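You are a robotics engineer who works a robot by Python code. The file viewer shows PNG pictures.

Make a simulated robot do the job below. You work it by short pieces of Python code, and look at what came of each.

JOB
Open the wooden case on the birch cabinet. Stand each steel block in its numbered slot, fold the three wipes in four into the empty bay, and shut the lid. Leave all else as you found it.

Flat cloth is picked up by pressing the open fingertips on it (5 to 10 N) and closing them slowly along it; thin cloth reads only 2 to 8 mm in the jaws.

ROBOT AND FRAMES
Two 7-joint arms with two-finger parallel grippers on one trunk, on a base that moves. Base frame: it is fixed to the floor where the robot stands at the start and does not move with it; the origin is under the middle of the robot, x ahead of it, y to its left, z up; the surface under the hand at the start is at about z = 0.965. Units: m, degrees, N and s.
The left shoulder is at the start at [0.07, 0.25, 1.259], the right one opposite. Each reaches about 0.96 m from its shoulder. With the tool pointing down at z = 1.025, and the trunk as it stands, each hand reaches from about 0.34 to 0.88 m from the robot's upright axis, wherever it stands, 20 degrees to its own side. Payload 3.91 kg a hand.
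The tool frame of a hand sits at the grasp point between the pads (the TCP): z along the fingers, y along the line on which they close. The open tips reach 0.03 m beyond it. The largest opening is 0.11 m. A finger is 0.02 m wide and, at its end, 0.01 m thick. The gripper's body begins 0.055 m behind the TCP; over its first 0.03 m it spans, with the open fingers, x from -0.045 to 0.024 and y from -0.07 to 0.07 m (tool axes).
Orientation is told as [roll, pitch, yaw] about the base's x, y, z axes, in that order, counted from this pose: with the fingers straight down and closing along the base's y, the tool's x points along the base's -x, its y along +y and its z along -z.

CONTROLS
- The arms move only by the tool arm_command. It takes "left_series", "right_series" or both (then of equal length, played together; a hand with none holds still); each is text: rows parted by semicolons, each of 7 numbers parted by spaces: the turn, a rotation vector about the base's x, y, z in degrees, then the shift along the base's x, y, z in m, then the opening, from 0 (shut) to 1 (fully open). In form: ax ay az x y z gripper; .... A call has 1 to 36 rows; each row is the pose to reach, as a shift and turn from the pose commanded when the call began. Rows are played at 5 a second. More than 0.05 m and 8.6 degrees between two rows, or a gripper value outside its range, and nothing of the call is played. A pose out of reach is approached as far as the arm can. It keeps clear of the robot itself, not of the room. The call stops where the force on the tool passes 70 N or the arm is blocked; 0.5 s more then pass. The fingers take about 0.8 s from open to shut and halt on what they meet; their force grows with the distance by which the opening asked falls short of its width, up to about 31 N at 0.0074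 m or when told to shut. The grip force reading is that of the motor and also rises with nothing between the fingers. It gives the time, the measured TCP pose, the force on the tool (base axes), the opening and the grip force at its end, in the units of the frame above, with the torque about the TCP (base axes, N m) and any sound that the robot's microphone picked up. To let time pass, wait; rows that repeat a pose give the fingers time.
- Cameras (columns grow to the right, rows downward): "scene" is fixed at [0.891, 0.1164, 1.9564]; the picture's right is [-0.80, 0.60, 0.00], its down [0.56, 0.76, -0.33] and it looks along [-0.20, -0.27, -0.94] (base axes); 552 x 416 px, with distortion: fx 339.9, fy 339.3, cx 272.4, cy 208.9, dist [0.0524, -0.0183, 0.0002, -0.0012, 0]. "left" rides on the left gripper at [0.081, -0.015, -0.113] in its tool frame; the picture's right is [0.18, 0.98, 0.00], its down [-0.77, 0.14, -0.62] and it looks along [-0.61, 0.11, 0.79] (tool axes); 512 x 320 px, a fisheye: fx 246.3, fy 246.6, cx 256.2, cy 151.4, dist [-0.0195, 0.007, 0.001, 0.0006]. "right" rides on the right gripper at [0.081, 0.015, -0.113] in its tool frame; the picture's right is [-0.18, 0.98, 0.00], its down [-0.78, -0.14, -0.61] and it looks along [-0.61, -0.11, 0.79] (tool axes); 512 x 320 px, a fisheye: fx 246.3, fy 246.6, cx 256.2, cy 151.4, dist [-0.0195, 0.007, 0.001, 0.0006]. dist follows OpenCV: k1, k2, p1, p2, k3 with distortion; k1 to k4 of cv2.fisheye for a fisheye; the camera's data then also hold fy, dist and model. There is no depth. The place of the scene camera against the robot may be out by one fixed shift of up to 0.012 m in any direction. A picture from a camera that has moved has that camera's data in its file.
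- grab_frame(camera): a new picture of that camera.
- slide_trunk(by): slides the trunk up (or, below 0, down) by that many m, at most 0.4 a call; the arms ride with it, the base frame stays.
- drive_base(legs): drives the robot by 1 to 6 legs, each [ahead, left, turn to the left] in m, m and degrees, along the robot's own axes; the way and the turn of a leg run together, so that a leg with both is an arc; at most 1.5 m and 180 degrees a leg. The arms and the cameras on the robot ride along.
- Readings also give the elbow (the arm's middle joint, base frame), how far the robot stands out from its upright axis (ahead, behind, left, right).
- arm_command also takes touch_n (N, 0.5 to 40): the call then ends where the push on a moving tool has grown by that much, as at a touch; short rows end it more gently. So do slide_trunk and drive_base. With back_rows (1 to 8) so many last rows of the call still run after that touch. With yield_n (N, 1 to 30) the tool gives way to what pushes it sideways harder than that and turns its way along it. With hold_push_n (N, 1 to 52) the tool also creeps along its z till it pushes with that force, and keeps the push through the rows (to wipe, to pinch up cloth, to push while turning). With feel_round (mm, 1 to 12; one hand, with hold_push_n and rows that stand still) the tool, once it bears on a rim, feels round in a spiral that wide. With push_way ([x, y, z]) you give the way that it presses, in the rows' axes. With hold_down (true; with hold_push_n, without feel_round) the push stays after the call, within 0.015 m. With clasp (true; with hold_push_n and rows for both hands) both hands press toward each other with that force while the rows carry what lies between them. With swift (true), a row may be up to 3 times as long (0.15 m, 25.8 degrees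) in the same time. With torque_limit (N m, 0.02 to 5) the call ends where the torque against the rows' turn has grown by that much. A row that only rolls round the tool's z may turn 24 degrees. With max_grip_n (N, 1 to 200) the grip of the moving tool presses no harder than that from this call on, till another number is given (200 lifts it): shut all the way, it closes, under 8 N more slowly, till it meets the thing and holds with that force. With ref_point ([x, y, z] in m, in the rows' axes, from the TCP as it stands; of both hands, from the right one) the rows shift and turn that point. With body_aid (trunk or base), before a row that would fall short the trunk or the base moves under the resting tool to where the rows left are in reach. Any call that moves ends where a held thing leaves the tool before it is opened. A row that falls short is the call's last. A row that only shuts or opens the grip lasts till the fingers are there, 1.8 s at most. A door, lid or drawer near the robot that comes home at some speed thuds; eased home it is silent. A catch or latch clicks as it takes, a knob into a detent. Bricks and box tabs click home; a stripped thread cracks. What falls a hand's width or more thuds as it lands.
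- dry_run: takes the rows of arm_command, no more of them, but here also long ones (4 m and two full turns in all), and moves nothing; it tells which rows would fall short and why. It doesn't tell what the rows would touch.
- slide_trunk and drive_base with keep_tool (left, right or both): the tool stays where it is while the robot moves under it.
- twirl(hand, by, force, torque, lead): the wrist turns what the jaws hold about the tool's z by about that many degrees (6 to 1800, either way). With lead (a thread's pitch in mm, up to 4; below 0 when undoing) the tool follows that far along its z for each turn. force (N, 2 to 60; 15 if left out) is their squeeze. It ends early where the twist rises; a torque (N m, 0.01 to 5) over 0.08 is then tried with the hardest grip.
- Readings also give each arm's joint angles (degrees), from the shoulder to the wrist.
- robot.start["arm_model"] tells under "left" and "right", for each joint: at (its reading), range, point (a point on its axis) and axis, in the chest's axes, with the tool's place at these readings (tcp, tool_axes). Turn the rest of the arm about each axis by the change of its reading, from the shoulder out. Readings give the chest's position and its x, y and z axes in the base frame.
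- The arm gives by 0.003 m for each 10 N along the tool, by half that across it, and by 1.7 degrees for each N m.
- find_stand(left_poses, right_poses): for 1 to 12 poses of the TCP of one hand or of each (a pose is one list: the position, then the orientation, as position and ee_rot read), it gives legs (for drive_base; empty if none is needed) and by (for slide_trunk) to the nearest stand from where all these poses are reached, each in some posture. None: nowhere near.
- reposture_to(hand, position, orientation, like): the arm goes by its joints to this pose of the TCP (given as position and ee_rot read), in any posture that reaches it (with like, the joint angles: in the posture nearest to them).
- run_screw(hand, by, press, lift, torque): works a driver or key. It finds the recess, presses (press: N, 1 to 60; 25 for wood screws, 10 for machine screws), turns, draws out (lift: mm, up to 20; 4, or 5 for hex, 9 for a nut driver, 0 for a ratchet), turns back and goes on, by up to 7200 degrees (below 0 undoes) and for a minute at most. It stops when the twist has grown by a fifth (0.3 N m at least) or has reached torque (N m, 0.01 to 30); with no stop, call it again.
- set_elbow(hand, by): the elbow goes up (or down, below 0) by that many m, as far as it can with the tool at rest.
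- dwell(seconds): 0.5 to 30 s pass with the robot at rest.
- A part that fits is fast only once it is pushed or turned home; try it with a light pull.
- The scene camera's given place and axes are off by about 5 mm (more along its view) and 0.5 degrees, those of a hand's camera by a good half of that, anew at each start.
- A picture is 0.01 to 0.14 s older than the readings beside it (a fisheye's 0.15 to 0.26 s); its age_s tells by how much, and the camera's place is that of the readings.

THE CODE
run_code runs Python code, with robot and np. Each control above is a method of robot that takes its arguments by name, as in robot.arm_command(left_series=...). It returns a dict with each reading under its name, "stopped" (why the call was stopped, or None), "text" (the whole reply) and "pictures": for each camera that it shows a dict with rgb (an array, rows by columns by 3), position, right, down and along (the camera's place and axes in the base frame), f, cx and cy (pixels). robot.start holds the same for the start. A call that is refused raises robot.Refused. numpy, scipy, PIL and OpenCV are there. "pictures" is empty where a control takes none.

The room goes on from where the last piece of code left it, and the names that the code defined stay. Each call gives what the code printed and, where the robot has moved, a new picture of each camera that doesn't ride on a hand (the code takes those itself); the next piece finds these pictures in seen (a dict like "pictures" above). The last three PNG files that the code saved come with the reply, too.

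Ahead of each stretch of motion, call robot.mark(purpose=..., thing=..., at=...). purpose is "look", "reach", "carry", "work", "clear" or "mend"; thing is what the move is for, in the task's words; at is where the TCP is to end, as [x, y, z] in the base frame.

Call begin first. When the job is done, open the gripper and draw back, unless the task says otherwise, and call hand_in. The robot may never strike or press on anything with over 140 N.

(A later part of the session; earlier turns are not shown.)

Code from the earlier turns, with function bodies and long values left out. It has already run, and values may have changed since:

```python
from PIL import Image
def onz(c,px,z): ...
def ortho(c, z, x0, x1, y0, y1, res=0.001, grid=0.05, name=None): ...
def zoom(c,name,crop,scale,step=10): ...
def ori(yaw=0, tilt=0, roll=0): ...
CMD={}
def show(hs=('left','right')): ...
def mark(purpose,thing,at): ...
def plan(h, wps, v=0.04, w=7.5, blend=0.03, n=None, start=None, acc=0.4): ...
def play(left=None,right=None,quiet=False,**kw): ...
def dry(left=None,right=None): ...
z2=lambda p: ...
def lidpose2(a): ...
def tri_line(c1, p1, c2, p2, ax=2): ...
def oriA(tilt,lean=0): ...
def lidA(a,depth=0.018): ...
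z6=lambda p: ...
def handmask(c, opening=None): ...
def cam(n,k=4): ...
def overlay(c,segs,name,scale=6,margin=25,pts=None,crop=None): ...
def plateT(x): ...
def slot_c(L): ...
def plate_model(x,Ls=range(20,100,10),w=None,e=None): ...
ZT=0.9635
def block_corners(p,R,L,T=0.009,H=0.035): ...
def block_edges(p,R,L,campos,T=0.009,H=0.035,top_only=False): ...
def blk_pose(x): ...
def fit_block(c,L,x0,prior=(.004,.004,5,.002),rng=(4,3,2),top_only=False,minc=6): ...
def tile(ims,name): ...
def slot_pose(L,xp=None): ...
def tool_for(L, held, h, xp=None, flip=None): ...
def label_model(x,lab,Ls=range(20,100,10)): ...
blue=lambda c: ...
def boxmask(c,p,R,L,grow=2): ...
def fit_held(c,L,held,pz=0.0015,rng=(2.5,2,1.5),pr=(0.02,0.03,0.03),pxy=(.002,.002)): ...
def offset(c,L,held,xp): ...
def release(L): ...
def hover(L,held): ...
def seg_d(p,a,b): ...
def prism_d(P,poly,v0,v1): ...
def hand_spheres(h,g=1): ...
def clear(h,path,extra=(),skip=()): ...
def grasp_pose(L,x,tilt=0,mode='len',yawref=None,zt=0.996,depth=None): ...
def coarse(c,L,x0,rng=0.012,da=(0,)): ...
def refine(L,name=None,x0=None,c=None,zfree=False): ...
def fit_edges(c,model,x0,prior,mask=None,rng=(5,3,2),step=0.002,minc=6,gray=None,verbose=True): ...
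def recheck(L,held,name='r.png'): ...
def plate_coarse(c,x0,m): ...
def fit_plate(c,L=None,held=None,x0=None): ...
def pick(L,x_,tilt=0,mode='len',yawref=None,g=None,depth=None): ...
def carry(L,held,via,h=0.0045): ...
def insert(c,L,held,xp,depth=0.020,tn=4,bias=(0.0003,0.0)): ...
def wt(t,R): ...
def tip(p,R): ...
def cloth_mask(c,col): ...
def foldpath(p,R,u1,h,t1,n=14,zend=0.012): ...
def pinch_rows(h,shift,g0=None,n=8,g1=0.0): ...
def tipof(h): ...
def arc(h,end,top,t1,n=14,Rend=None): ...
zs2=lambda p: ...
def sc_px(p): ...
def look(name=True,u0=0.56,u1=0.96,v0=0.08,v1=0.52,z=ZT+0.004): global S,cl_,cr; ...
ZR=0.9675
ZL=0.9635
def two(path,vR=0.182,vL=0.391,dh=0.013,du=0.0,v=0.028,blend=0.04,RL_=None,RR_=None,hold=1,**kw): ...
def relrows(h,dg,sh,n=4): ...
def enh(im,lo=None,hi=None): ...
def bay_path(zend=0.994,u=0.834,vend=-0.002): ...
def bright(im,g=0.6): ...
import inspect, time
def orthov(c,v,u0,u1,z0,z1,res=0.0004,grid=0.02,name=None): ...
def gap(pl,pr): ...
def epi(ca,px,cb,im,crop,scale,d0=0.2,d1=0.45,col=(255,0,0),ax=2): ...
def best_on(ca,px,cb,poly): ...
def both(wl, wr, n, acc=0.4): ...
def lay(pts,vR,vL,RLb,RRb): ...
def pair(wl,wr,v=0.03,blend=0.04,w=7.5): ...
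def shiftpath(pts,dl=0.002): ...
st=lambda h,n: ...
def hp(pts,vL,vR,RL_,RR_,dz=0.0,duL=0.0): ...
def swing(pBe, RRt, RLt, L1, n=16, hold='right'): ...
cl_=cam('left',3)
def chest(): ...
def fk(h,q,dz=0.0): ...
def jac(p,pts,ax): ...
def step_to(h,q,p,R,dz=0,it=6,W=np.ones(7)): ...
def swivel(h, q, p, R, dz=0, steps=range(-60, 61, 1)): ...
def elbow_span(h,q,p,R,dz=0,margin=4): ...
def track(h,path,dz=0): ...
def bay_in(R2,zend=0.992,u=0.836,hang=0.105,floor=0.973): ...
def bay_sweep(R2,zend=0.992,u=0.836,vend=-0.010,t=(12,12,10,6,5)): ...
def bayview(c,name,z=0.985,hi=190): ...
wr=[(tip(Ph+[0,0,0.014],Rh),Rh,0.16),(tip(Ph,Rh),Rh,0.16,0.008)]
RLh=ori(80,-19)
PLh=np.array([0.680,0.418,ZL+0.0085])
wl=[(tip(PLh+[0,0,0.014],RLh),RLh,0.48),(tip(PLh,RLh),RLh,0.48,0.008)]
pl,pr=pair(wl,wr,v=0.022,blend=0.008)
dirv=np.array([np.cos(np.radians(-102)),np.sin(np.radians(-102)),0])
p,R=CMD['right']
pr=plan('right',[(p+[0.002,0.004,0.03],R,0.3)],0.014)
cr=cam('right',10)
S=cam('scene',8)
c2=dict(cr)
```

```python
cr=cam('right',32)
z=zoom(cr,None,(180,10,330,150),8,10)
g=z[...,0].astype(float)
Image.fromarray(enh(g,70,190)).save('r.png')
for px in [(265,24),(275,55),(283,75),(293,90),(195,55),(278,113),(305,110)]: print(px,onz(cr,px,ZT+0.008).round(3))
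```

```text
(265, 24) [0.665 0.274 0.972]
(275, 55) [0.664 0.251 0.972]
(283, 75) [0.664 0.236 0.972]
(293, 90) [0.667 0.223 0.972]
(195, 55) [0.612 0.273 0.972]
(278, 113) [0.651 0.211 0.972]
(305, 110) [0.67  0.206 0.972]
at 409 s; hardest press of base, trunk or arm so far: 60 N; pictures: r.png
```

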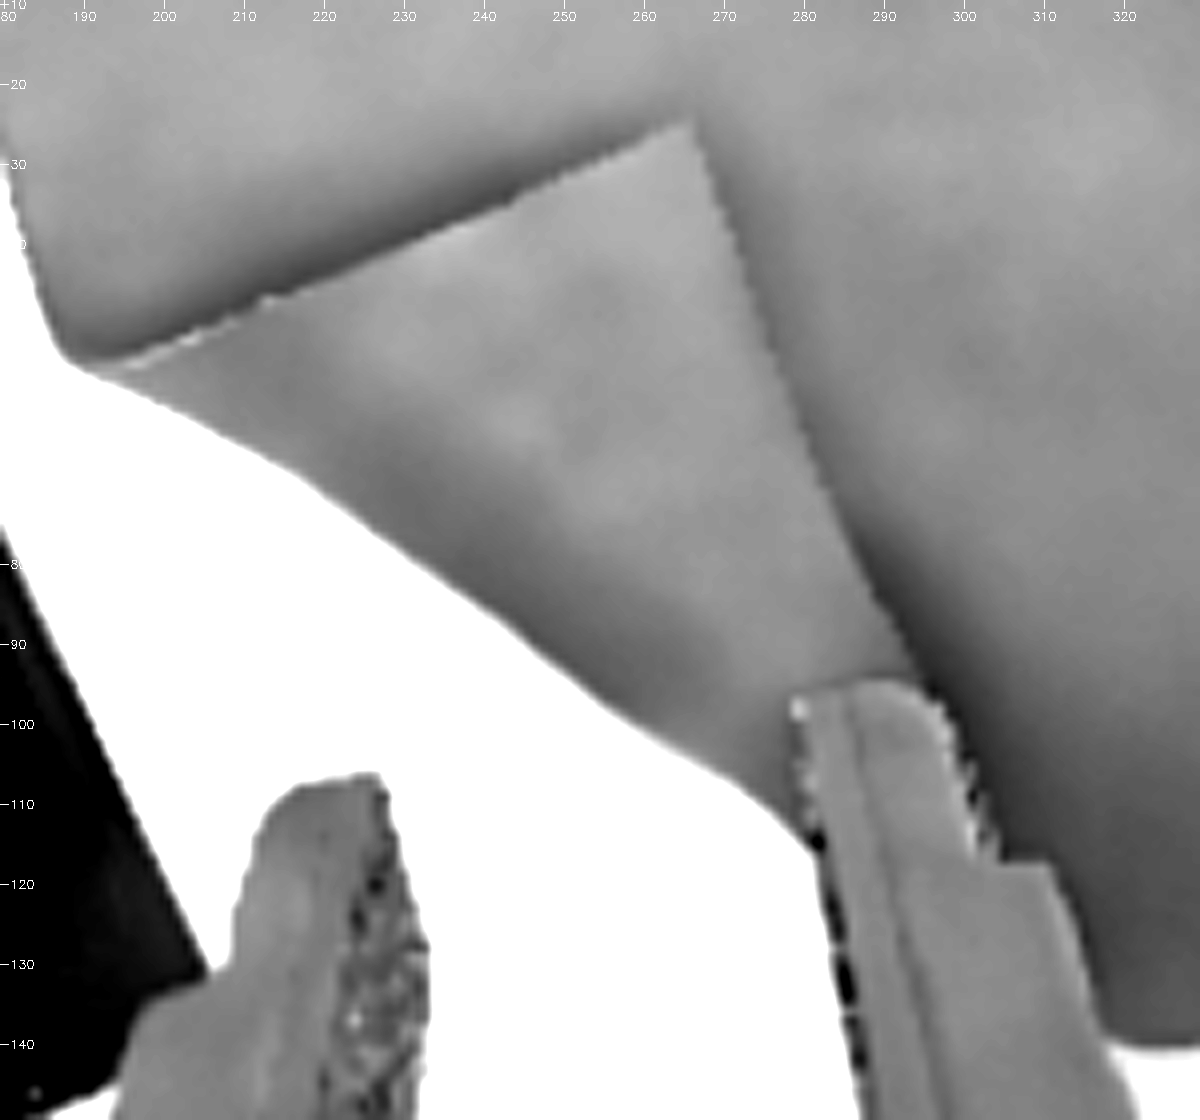

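```python
Rs_=ori(-147,-10);ds=np.array([-0.84,-0.54,0])
P0=np.array([0.668,0.274,0.9762])
wr=[(tip(P0+[0.004,0.002,0.022],Rs_),Rs_,0.1),(tip(P0,Rs_),Rs_,0.1,0.008)]
pr=plan('right',wr,0.02,blend=0.006)
pr2=plan('right',[(tip(P0+ds*0.10,Rs_),Rs_,0.1),(tip(P0+ds*0.115+[0,0,0.035],Rs_),Rs_,0.1)],0.012,blend=0.008,start=pr[-1])
dry(right=pr+pr2);track('right',pr+pr2);gap([(CMD['left'][0],CMD['left'][1],0)]*len(pr),pr)
mark('mend','brown wipe (brush the corner open)',pr2[-1][0])
play(right=pr+pr2+[pr2[-1]])
time.sleep(1)
look(True,0.54,0.94,0.08,0.52)
```

```text
every row is in reach
right lowest elbow [ 0.61 -0.16  1.24] row 19 | least joint margin 7 (joint 4, row 23) | end q [  80.   33.  -99.  137. -115.   84.   73.]
hand gap (np.float64(0.037), 7, (0.081, -0.015, -0.113), (0.018, -0.075, -0.09)) tips [0.193, 0.184, 0.175, 0.167, 0.158, 0.15, 0.142, 0.139, 0.139, 0.139, 0.139]
right p [0.567  0.2084 1.0355] ytr [-147.4   -9.3   -0.3] F [0.  0.2 0. ] T [-0.04  0.01 -0.02] open 0.0109 gf 0.1 q [80.0, 32.7, -99.2, 136.3, -115.4, 83.1, 72.8] elb [ 0.61 -0.17  1.26]
  t 413.7 stopped None ["right joints allow a turn about the tool's z of: [120.0, -270.0]", 'hardest press of base, trunk or arm so far: 60 N', 'stops so far: 2']
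at 414 s; hardest press of base, trunk or arm so far: 60 N; pictures: scene, s.png, l.png, r.png
```

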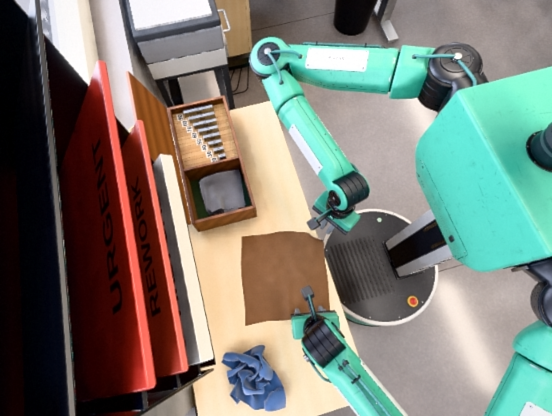

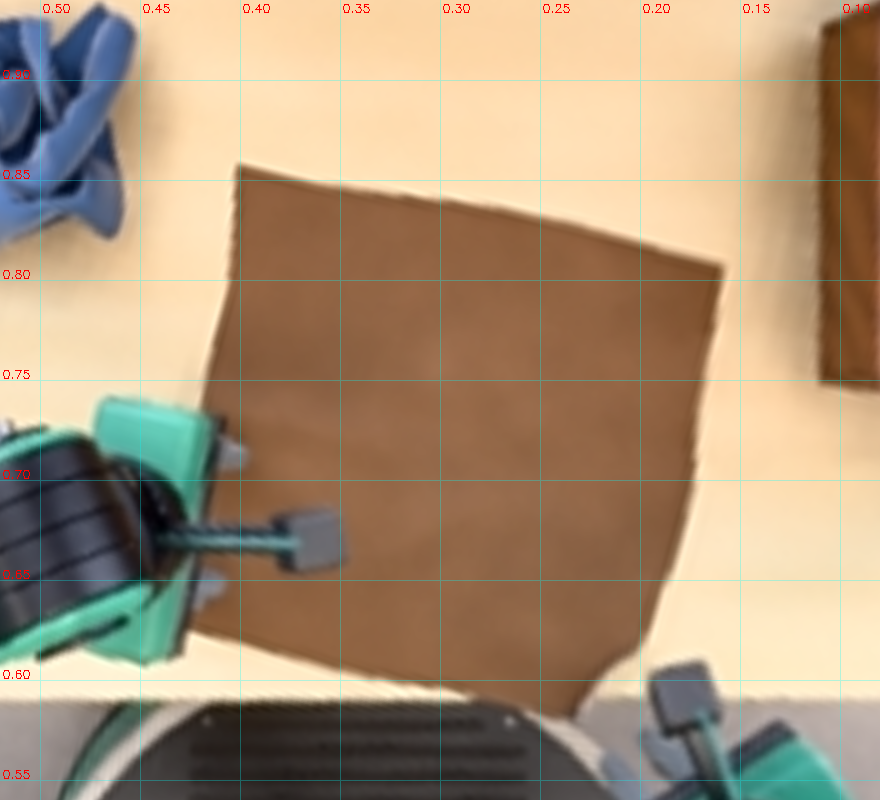

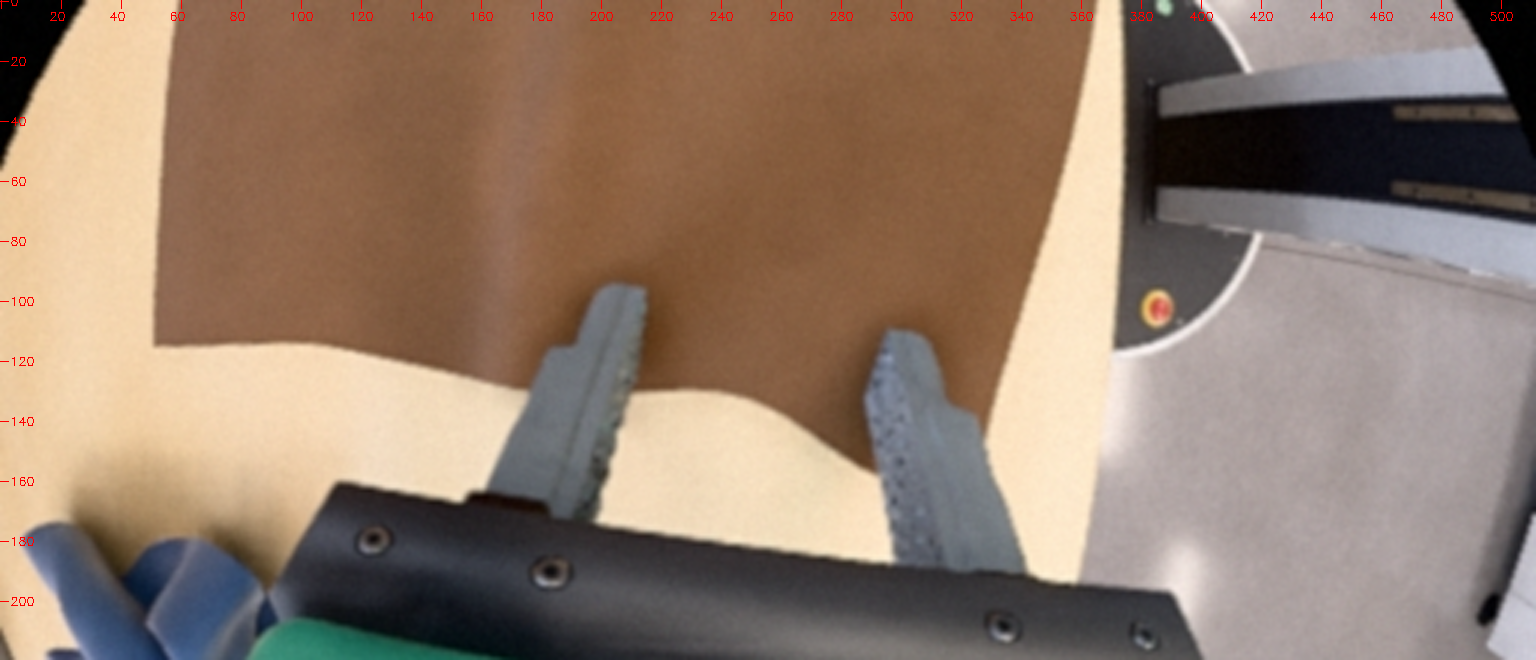

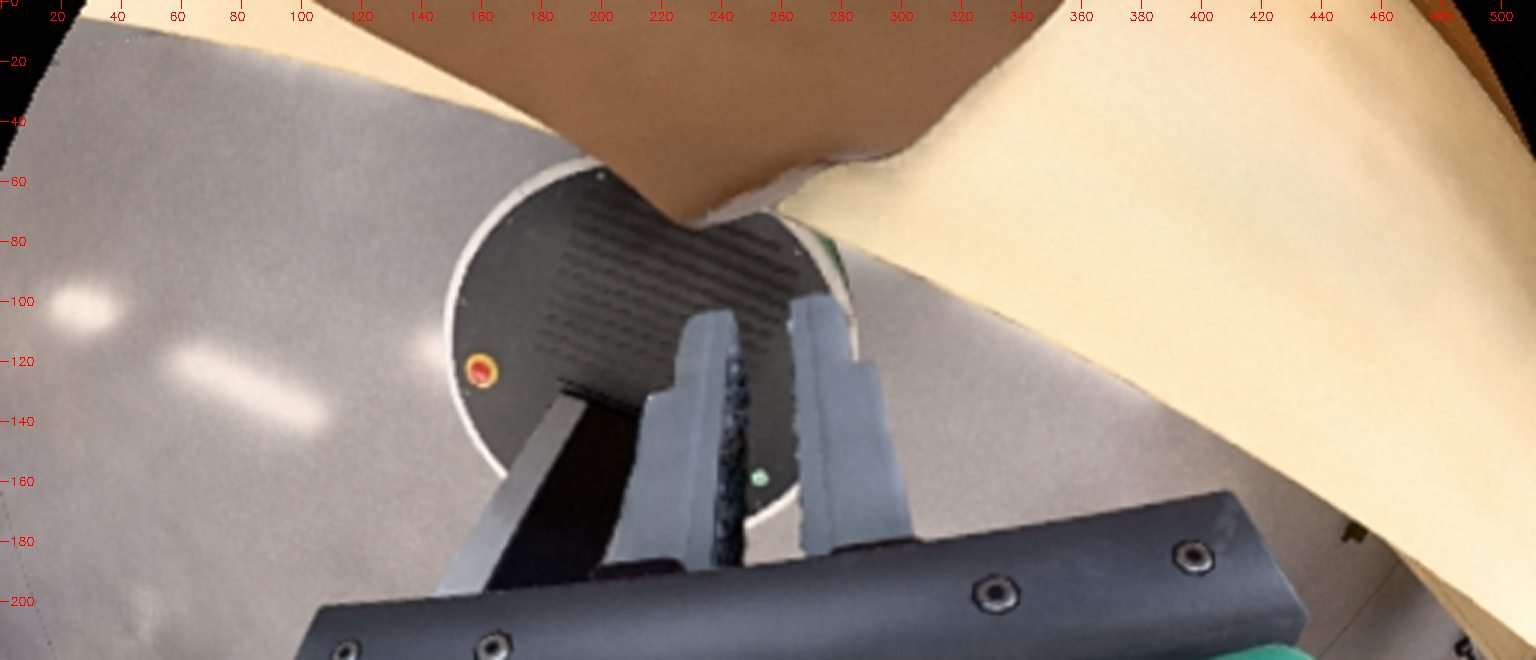

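```python
RLm=ori(77,-7);RRm=ori(-103,-6)
tl=tipof('left')
wl=[(tip(tl+[0,0,0.025],ori(79,-16)),ori(79,-16),0.48),(tip([0.737,0.398,ZL+0.035],RLm),RLm,0.48)]
wr=[(tip([0.691,0.198,ZR+0.035],RRm),RRm,0.48)]
pl,pr=pair(wl,wr,v=0.025)
dry(left=pl,right=pr);gap(pl[-1:],pr[-1:]);track('right',pr)
mark('reach','brown wipe (middle line)',tip([0.691,0.198,ZR],RRm))
play(left=pl+[pl[-1]]*2,right=pr)
look(True,0.54,0.94,0.08,0.52)
i1=ortho(cl_,ZT+0.003,0.56,0.88,0.33,0.47,res=0.0004,grid=0.02);i2=ortho(cr,ZT+0.006,0.56,0.88,0.13,0.27,res=0.0004,grid=0.02)
Image.fromarray(np.hstack([i1,i2])).save('l.png')
```

```text
every row is in reach
hand gap (np.float64(0.021), 0, (0.081, -0.015, -0.113), (0.081, 0.015, -0.113)) tips [0.205]
right lowest elbow [ 0.61 -0.17  1.26] row 0 | least joint margin 8 (joint 4, row 0) | end q [  86.   35. -101.  115.  -99.   74.    5.]
left p [0.7385 0.4031 1.0249] ytr [76.8 -6.8 -0.1] F [-0.2  0.6  0. ] T [-0.07 -0.01  0.  ] open 0.0527 gf 0.0 q [67.6, 37.9, -77.4, 107.7, 76.5, -88.1, 144.4] elb [0.58 0.76 1.2 ]
right p [0.6905 0.1939 1.027 ] ytr [-103.5   -5.3   -0.6] F [-0.1  0.1  0.2] T [-0.02 -0.02 -0.01] open 0.0539 gf 0.0 q [85.3, 34.4, -100.3, 115.0, -99.3, 74.6, 5.1] elb [ 0.61 -0.18  1.29]
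  t 416.6 stopped None ["left joints allow a turn about the tool's z of: [310.0, -30.0]", "right joints allow a turn about the tool's z of: [170.0, -170.0]", 'hardest press of base, trunk or arm so far: 60 N', 'stops so far: 2']
at 417 s; hardest press of base, trunk or arm so far: 60 N; pictures: scene, s.png, r.png, l.png
```

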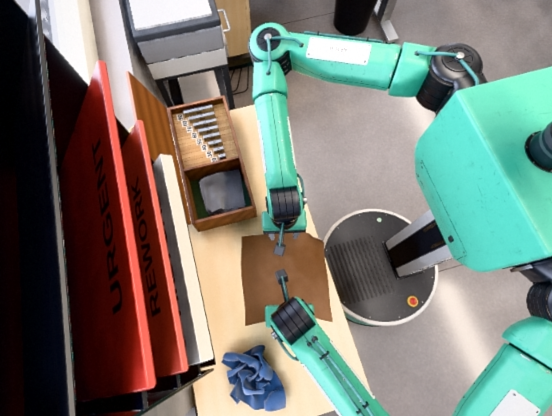

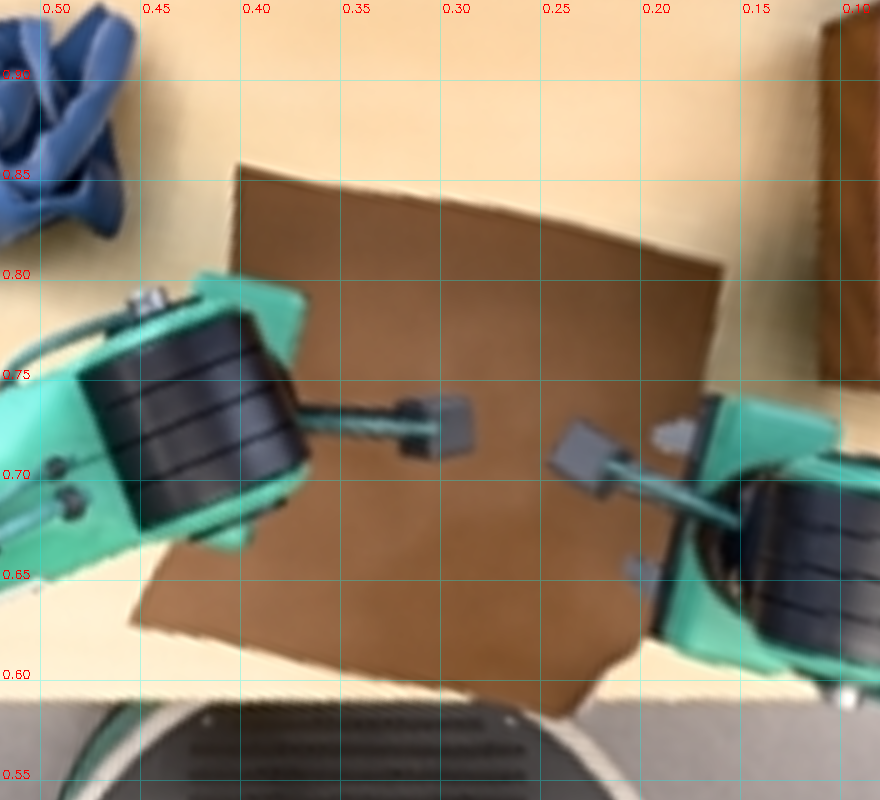

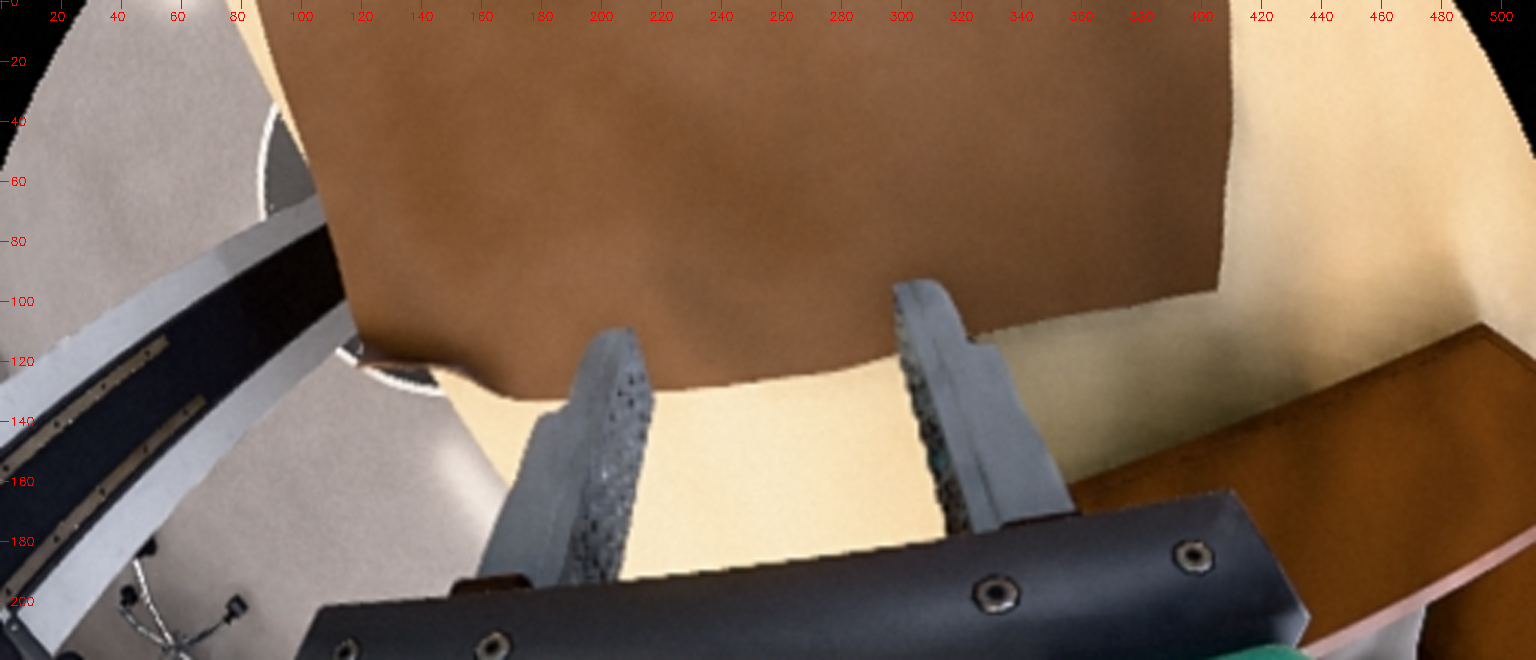

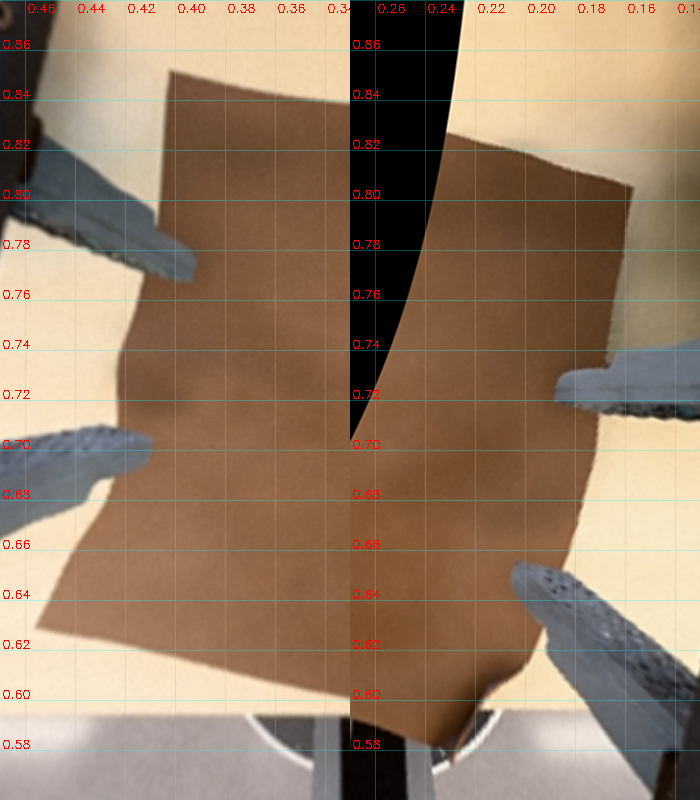

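```python
RLm=ori(78,-7);RRm=ori(-102,-6)
PL=np.array([0.7305,0.401,ZL+0.006]);PR=np.array([0.6895,0.197,ZR+0.0045])
wl=[(tip(PL+[0,0,0.012],RLm),RLm,0.46),(tip(PL,RLm),RLm,0.46,0.008)];wr=[(tip(PR+[0,0,0.012],RRm),RRm,0.46),(tip(PR,RRm),RRm,0.46,0.008)]
pl,pr=pair(wl,wr,v=0.016,blend=0.005)
play(left=pl,right=pr,quiet=True)
play(left=st('left',4),right=st('right',4),hold_push_n=8)
play(left=pinch_rows('left',[0,0,0],n=4)+[(CMD['left'][0],CMD['left'][1],0)],right=pinch_rows('right',[0,0,0],n=4)+[(CMD['right'][0],CMD['right'][1],0)],hold_push_n=8)
look(True,0.54,0.94,0.08,0.52)
```

```text
left p [0.7319 0.4063 0.9961] ytr [77.6 -6.7 -0.1] F [-0.1  2.4 10. ] T [ 0.08  0.1  -0.03] open 0.0496 gf 0.5 q [64.9, 38.3, -78.5, 107.5, 73.7, -86.0, 144.7] elb [0.57 0.76 1.18]
right p [0.6887 0.1934 0.999 ] ytr [-102.6   -5.1    0. ] F [-0.5 -1.   7.2] T [-0.11 -0.15 -0.04] open 0.0508 gf 0.1 q [82.7, 33.9, -101.9, 114.0, -102.8, 72.9, 4.5] elb [ 0.61 -0.18  1.27]
  t 418.8 stopped None ["left joints allow a turn about the tool's z of: [320.0, -30.0]", "right joints allow a turn about the tool's z of: [170.0, -170.0]", 'hardest press of base, trunk or arm so far: 60 N', 'stops so far: 2']
left p [0.7318 0.4062 0.9961] ytr [77.8 -6.4 -0.1] F [ 0.1 -0.8  5.9] T [-0.09 -0.01 -0.01] open 0.0031 gf 3.6 q [64.8, 38.2, -78.3, 107.6, 73.4, -86.3, 145.0] elb [0.57 0.76 1.18]
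right p [0.6887 0.1932 0.999 ] ytr [-102.6   -5.4    0. ] F [0.2 0.8 8.6] T [-0.07  0.02 -0.01] open 0.0028 gf 12.8 q [82.5, 34.1, -101.7, 114.1, -102.9, 72.8, 4.4] elb [ 0.61 -0.18  1.27]
  t 426.8 stopped None ["left joints allow a turn about the tool's z of: [320.0, -30.0]", "right joints allow a turn about the tool's z of: [170.0, -170.0]", 'hardest press of base, trunk or arm so far: 60 N', 'stops so far: 2']
at 427 s; hardest press of base, trunk or arm so far: 60 N; pictures: scene, s.png, l.png, r.png
```

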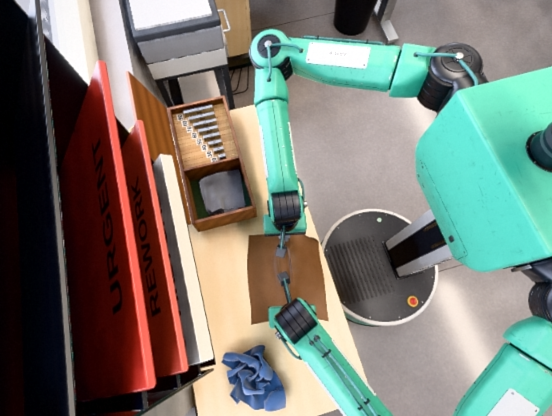

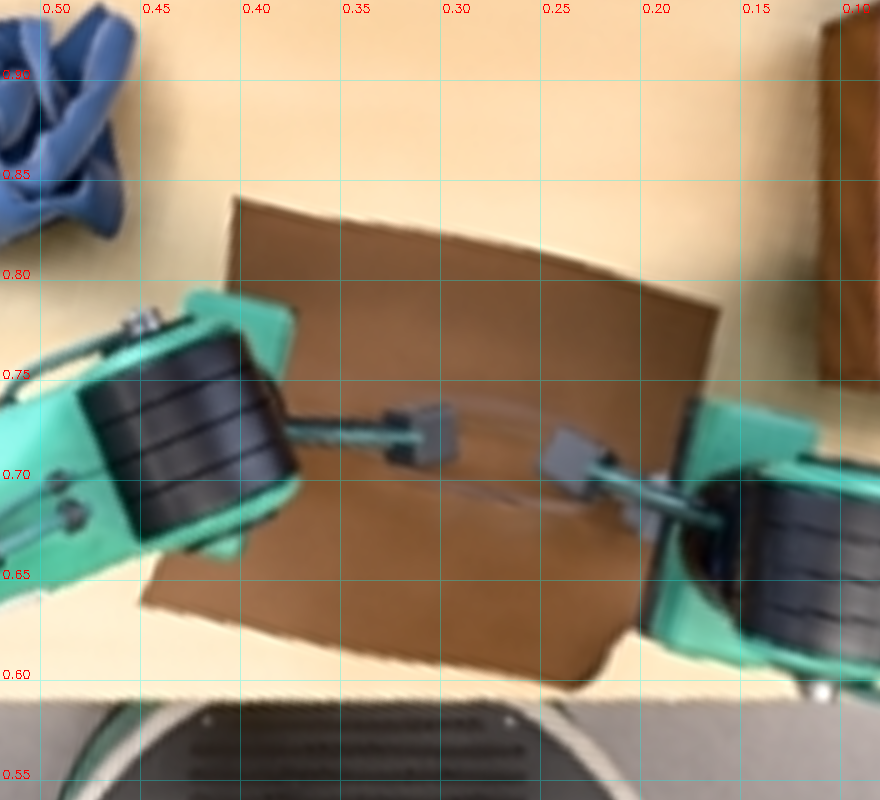

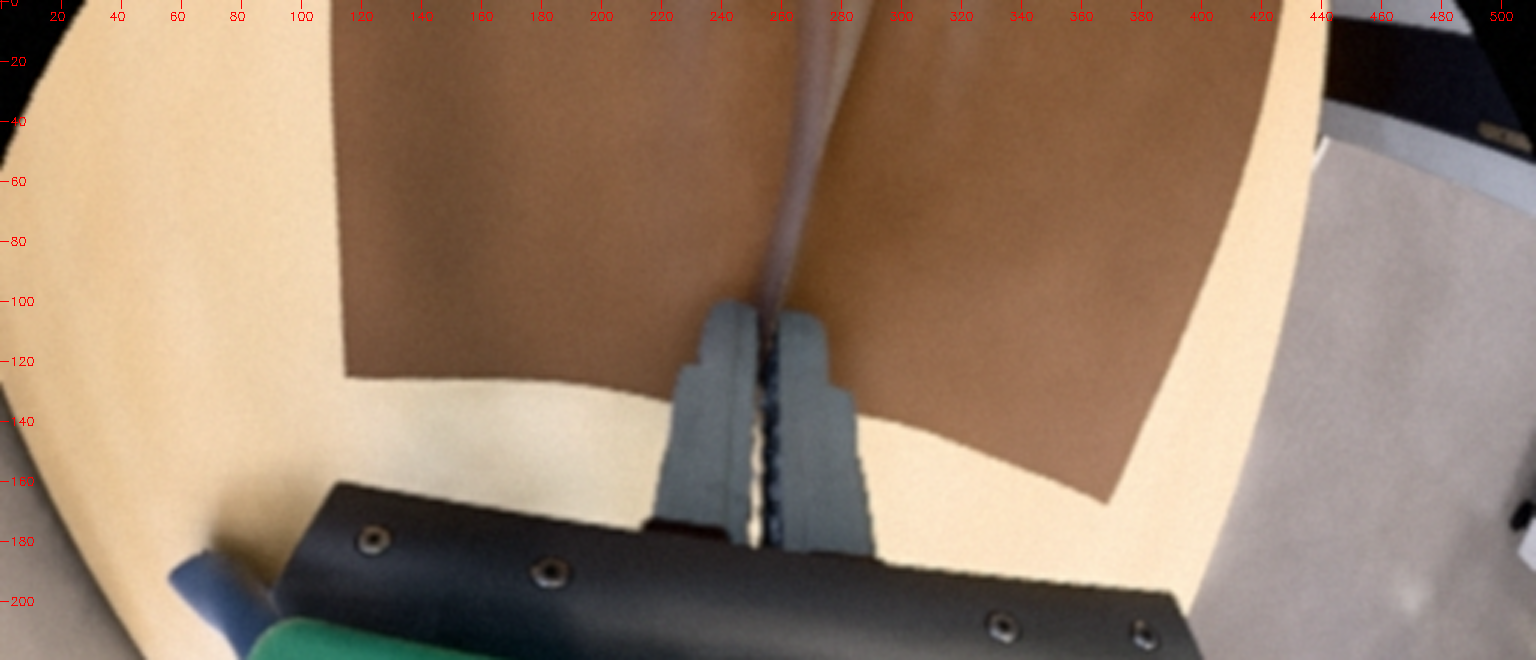

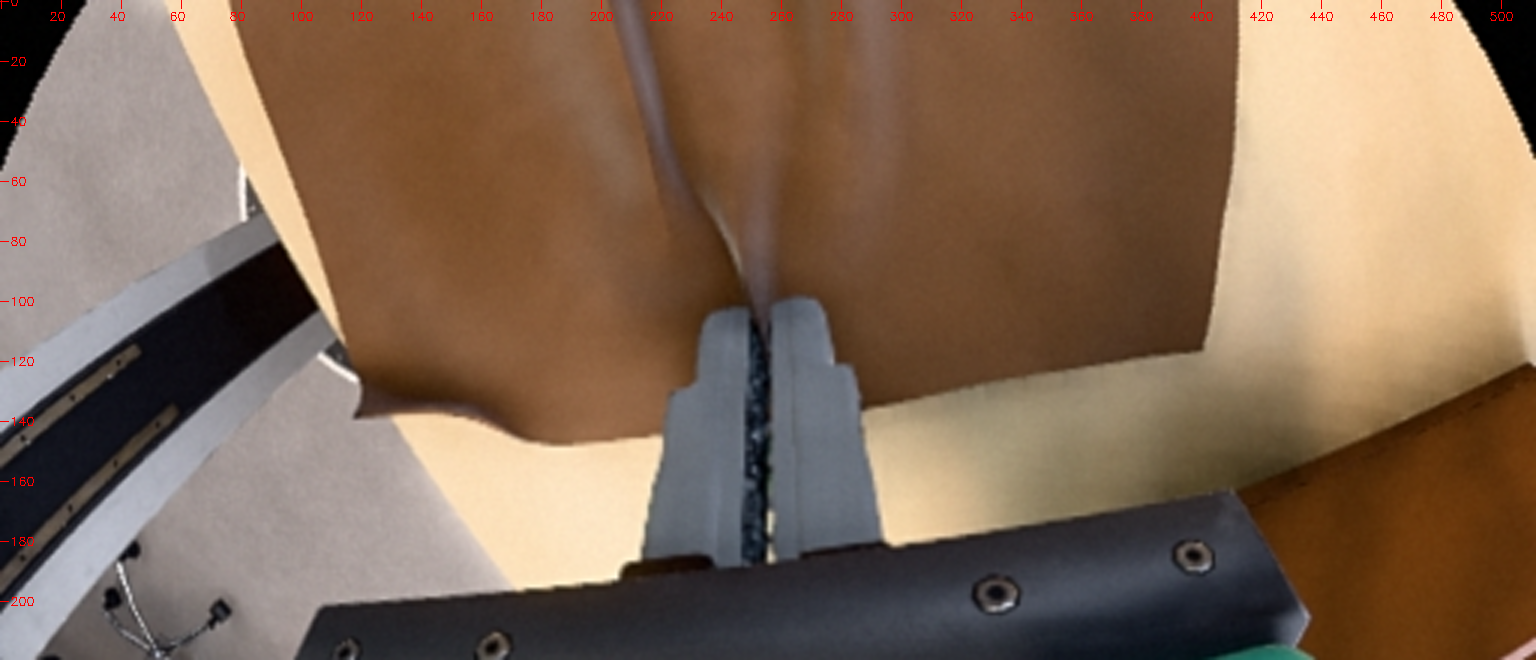

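```python
look(True,0.55,1.0,0.05,0.66)
show(('left','right'))
```

```text
left p [0.7318 0.4062 0.9961] ytr [77.8 -6.4 -0.1] F [ 0.1 -0.8  5.9] T [-0.09 -0.01 -0.01] open 0.0031 gf 3.6 q [64.8, 38.2, -78.3, 107.6, 73.4, -86.3, 145.0] elb [0.57 0.76 1.18]
right p [0.6887 0.1932 0.999 ] ytr [-102.6   -5.4    0. ] F [0.2 0.8 8.6] T [-0.07  0.02 -0.01] open 0.0028 gf 12.8 q [82.5, 34.1, -101.7, 114.1, -102.9, 72.8, 4.4] elb [ 0.61 -0.18  1.27]
  t 426.8 stopped None ["left joints allow a turn about the tool's z of: [320.0, -30.0]", "right joints allow a turn about the tool's z of: [170.0, -170.0]", 'hardest press of base, trunk or arm so far: 60 N', 'stops so far: 2']
at 427 s; hardest press of base, trunk or arm so far: 60 N; pictures: s.png, l.png, r.png
```

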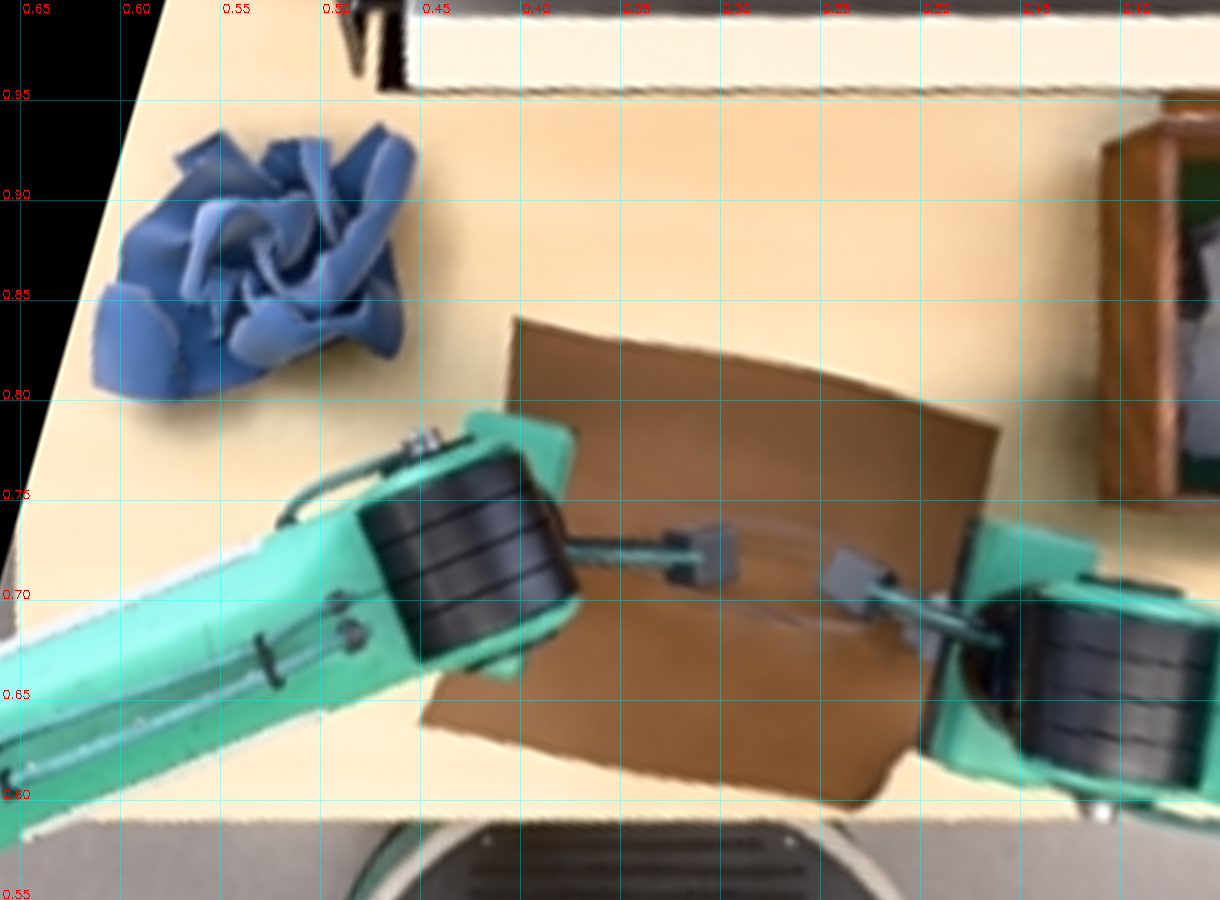

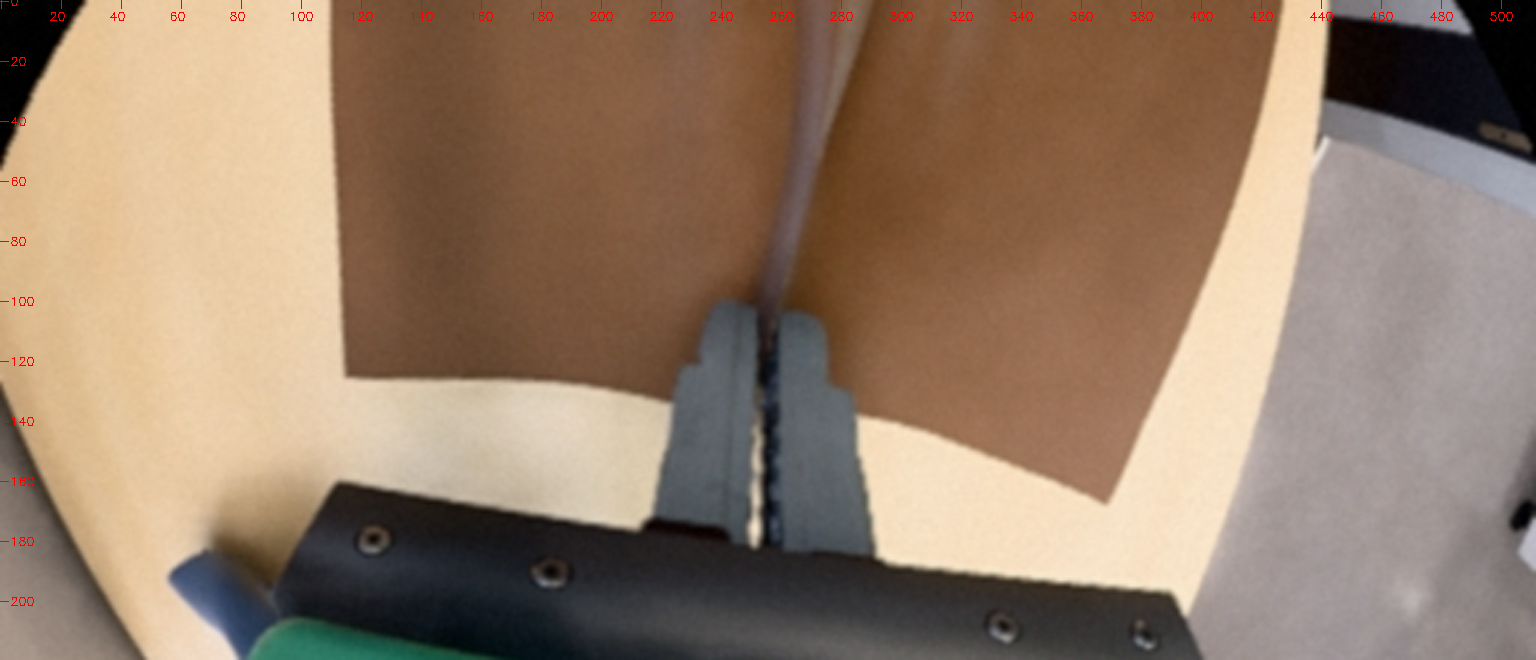

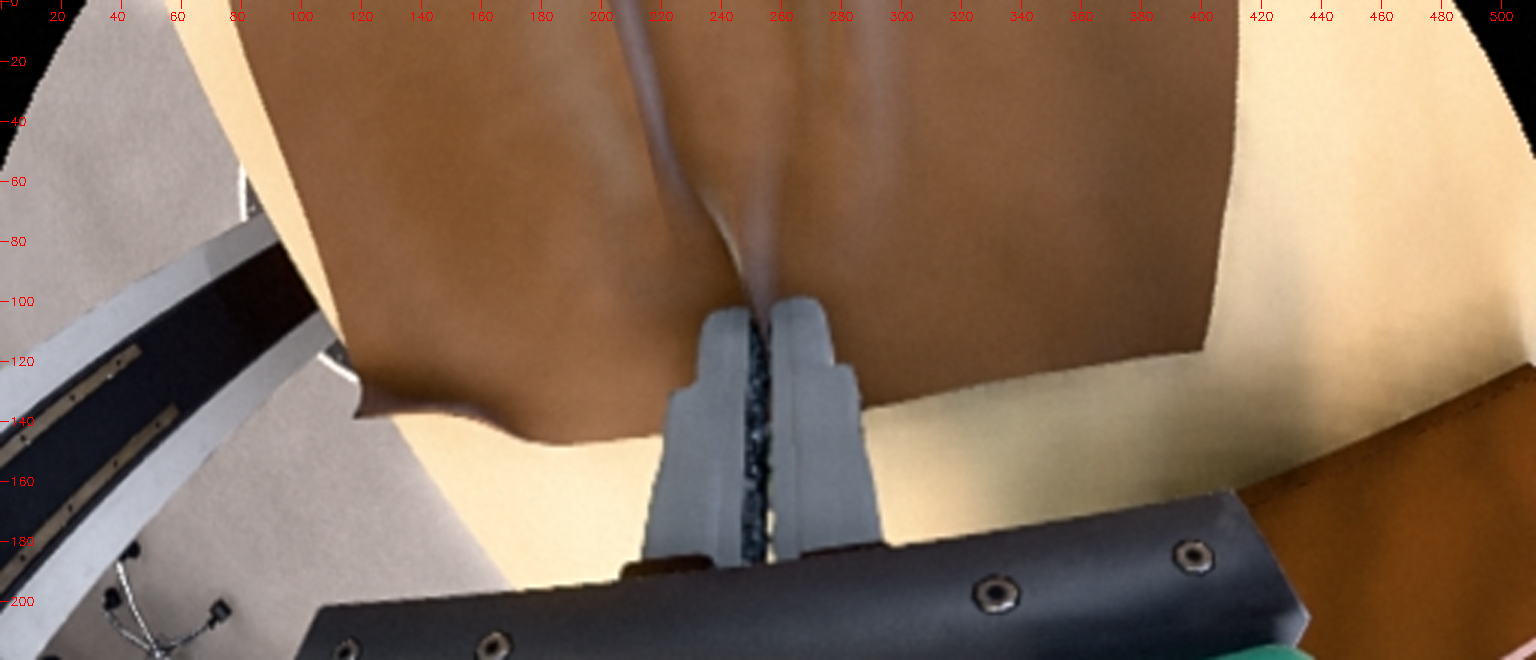

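```python
print(tipof('left'),tipof('right'))
RL=ori(87,-6);RR=ori(-92,-6)
RLm=ori(81,-6.3);RRm=ori(-99,-5.6)
wl=[(tip([0.722,0.405,ZL+0.045],RLm),RLm,0),(tip([0.682,0.408,ZL+0.125],RL),RL,0)]
wr=[(tip([0.689,0.196,ZR+0.045],RRm),RRm,0),(tip([0.682,0.195,ZR+0.125],RR),RR,0)]
pl,pr=pair(wl,wr,v=0.02,blend=0.03)
pl=st('left',1)+pl;pr=st('right',1)+pr
track('left',pl);track('right',pr);gap(pl,pr);clear('left',pl);clear('right',pr)
mark('work','brown wipe: first fold',pr[-1][0])
r=play(left=pl,right=pr)
look(True,0.55,1.0,0.05,0.66)
```

```text
[0.7312 0.4029 0.9663] [0.6893 0.1959 0.9691]
left lowest elbow [0.57 0.76 1.18] row 0 | least joint margin 8 (joint 7, row 8) | end q [ 73.  41. -71. 120.  84. -97. 164.]
right lowest elbow [ 0.61 -0.18  1.27] row 0 | least joint margin 26 (joint 4, row 8) | end q [ 93.  36. -94. 118. -89.  81.  -6.]
hand gap (np.float64(0.024), 4, (0.081, -0.015, -0.113), (0.081, 0.015, -0.113)) tips [0.211, 0.211, 0.211, 0.211, 0.211, 0.212, 0.212, 0.213, 0.213]
left 9 rows; clearance {}
right 9 rows; clearance {'case': (0.018, 0, (-0.043, 0.07, -0.057))}
left p [0.6824 0.4111 1.1156] ytr [86.9 -6.2  0.2] F [ 0.   0.5 -0.2] T [-0.08  0.01 -0.04] open 0.0025 gf 31.2 q [72.4, 41.3, -71.4, 120.6, 83.7, -96.4, 163.7] elb [0.58 0.78 1.23]
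right p [0.6822 0.1923 1.119 ] ytr [-92.   -5.8  -0.4] F [ 0.2 -0.   0.1] T [-0.    0.03 -0.03] open 0.0028 gf 12.4 q [92.1, 36.1, -93.6, 118.3, -88.9, 81.3, -6.1] elb [ 0.61 -0.19  1.33]
  t 429.1 stopped None ["left joints allow a turn about the tool's z of: [330.0, -10.0]", "right joints allow a turn about the tool's z of: [180.0, -160.0]", 'hardest press of base, trunk or arm so far: 60 N', 'stops so far: 2']
at 431 s; hardest press of base, trunk or arm so far: 60 N; pictures: scene, s.png, l.png, r.png
```

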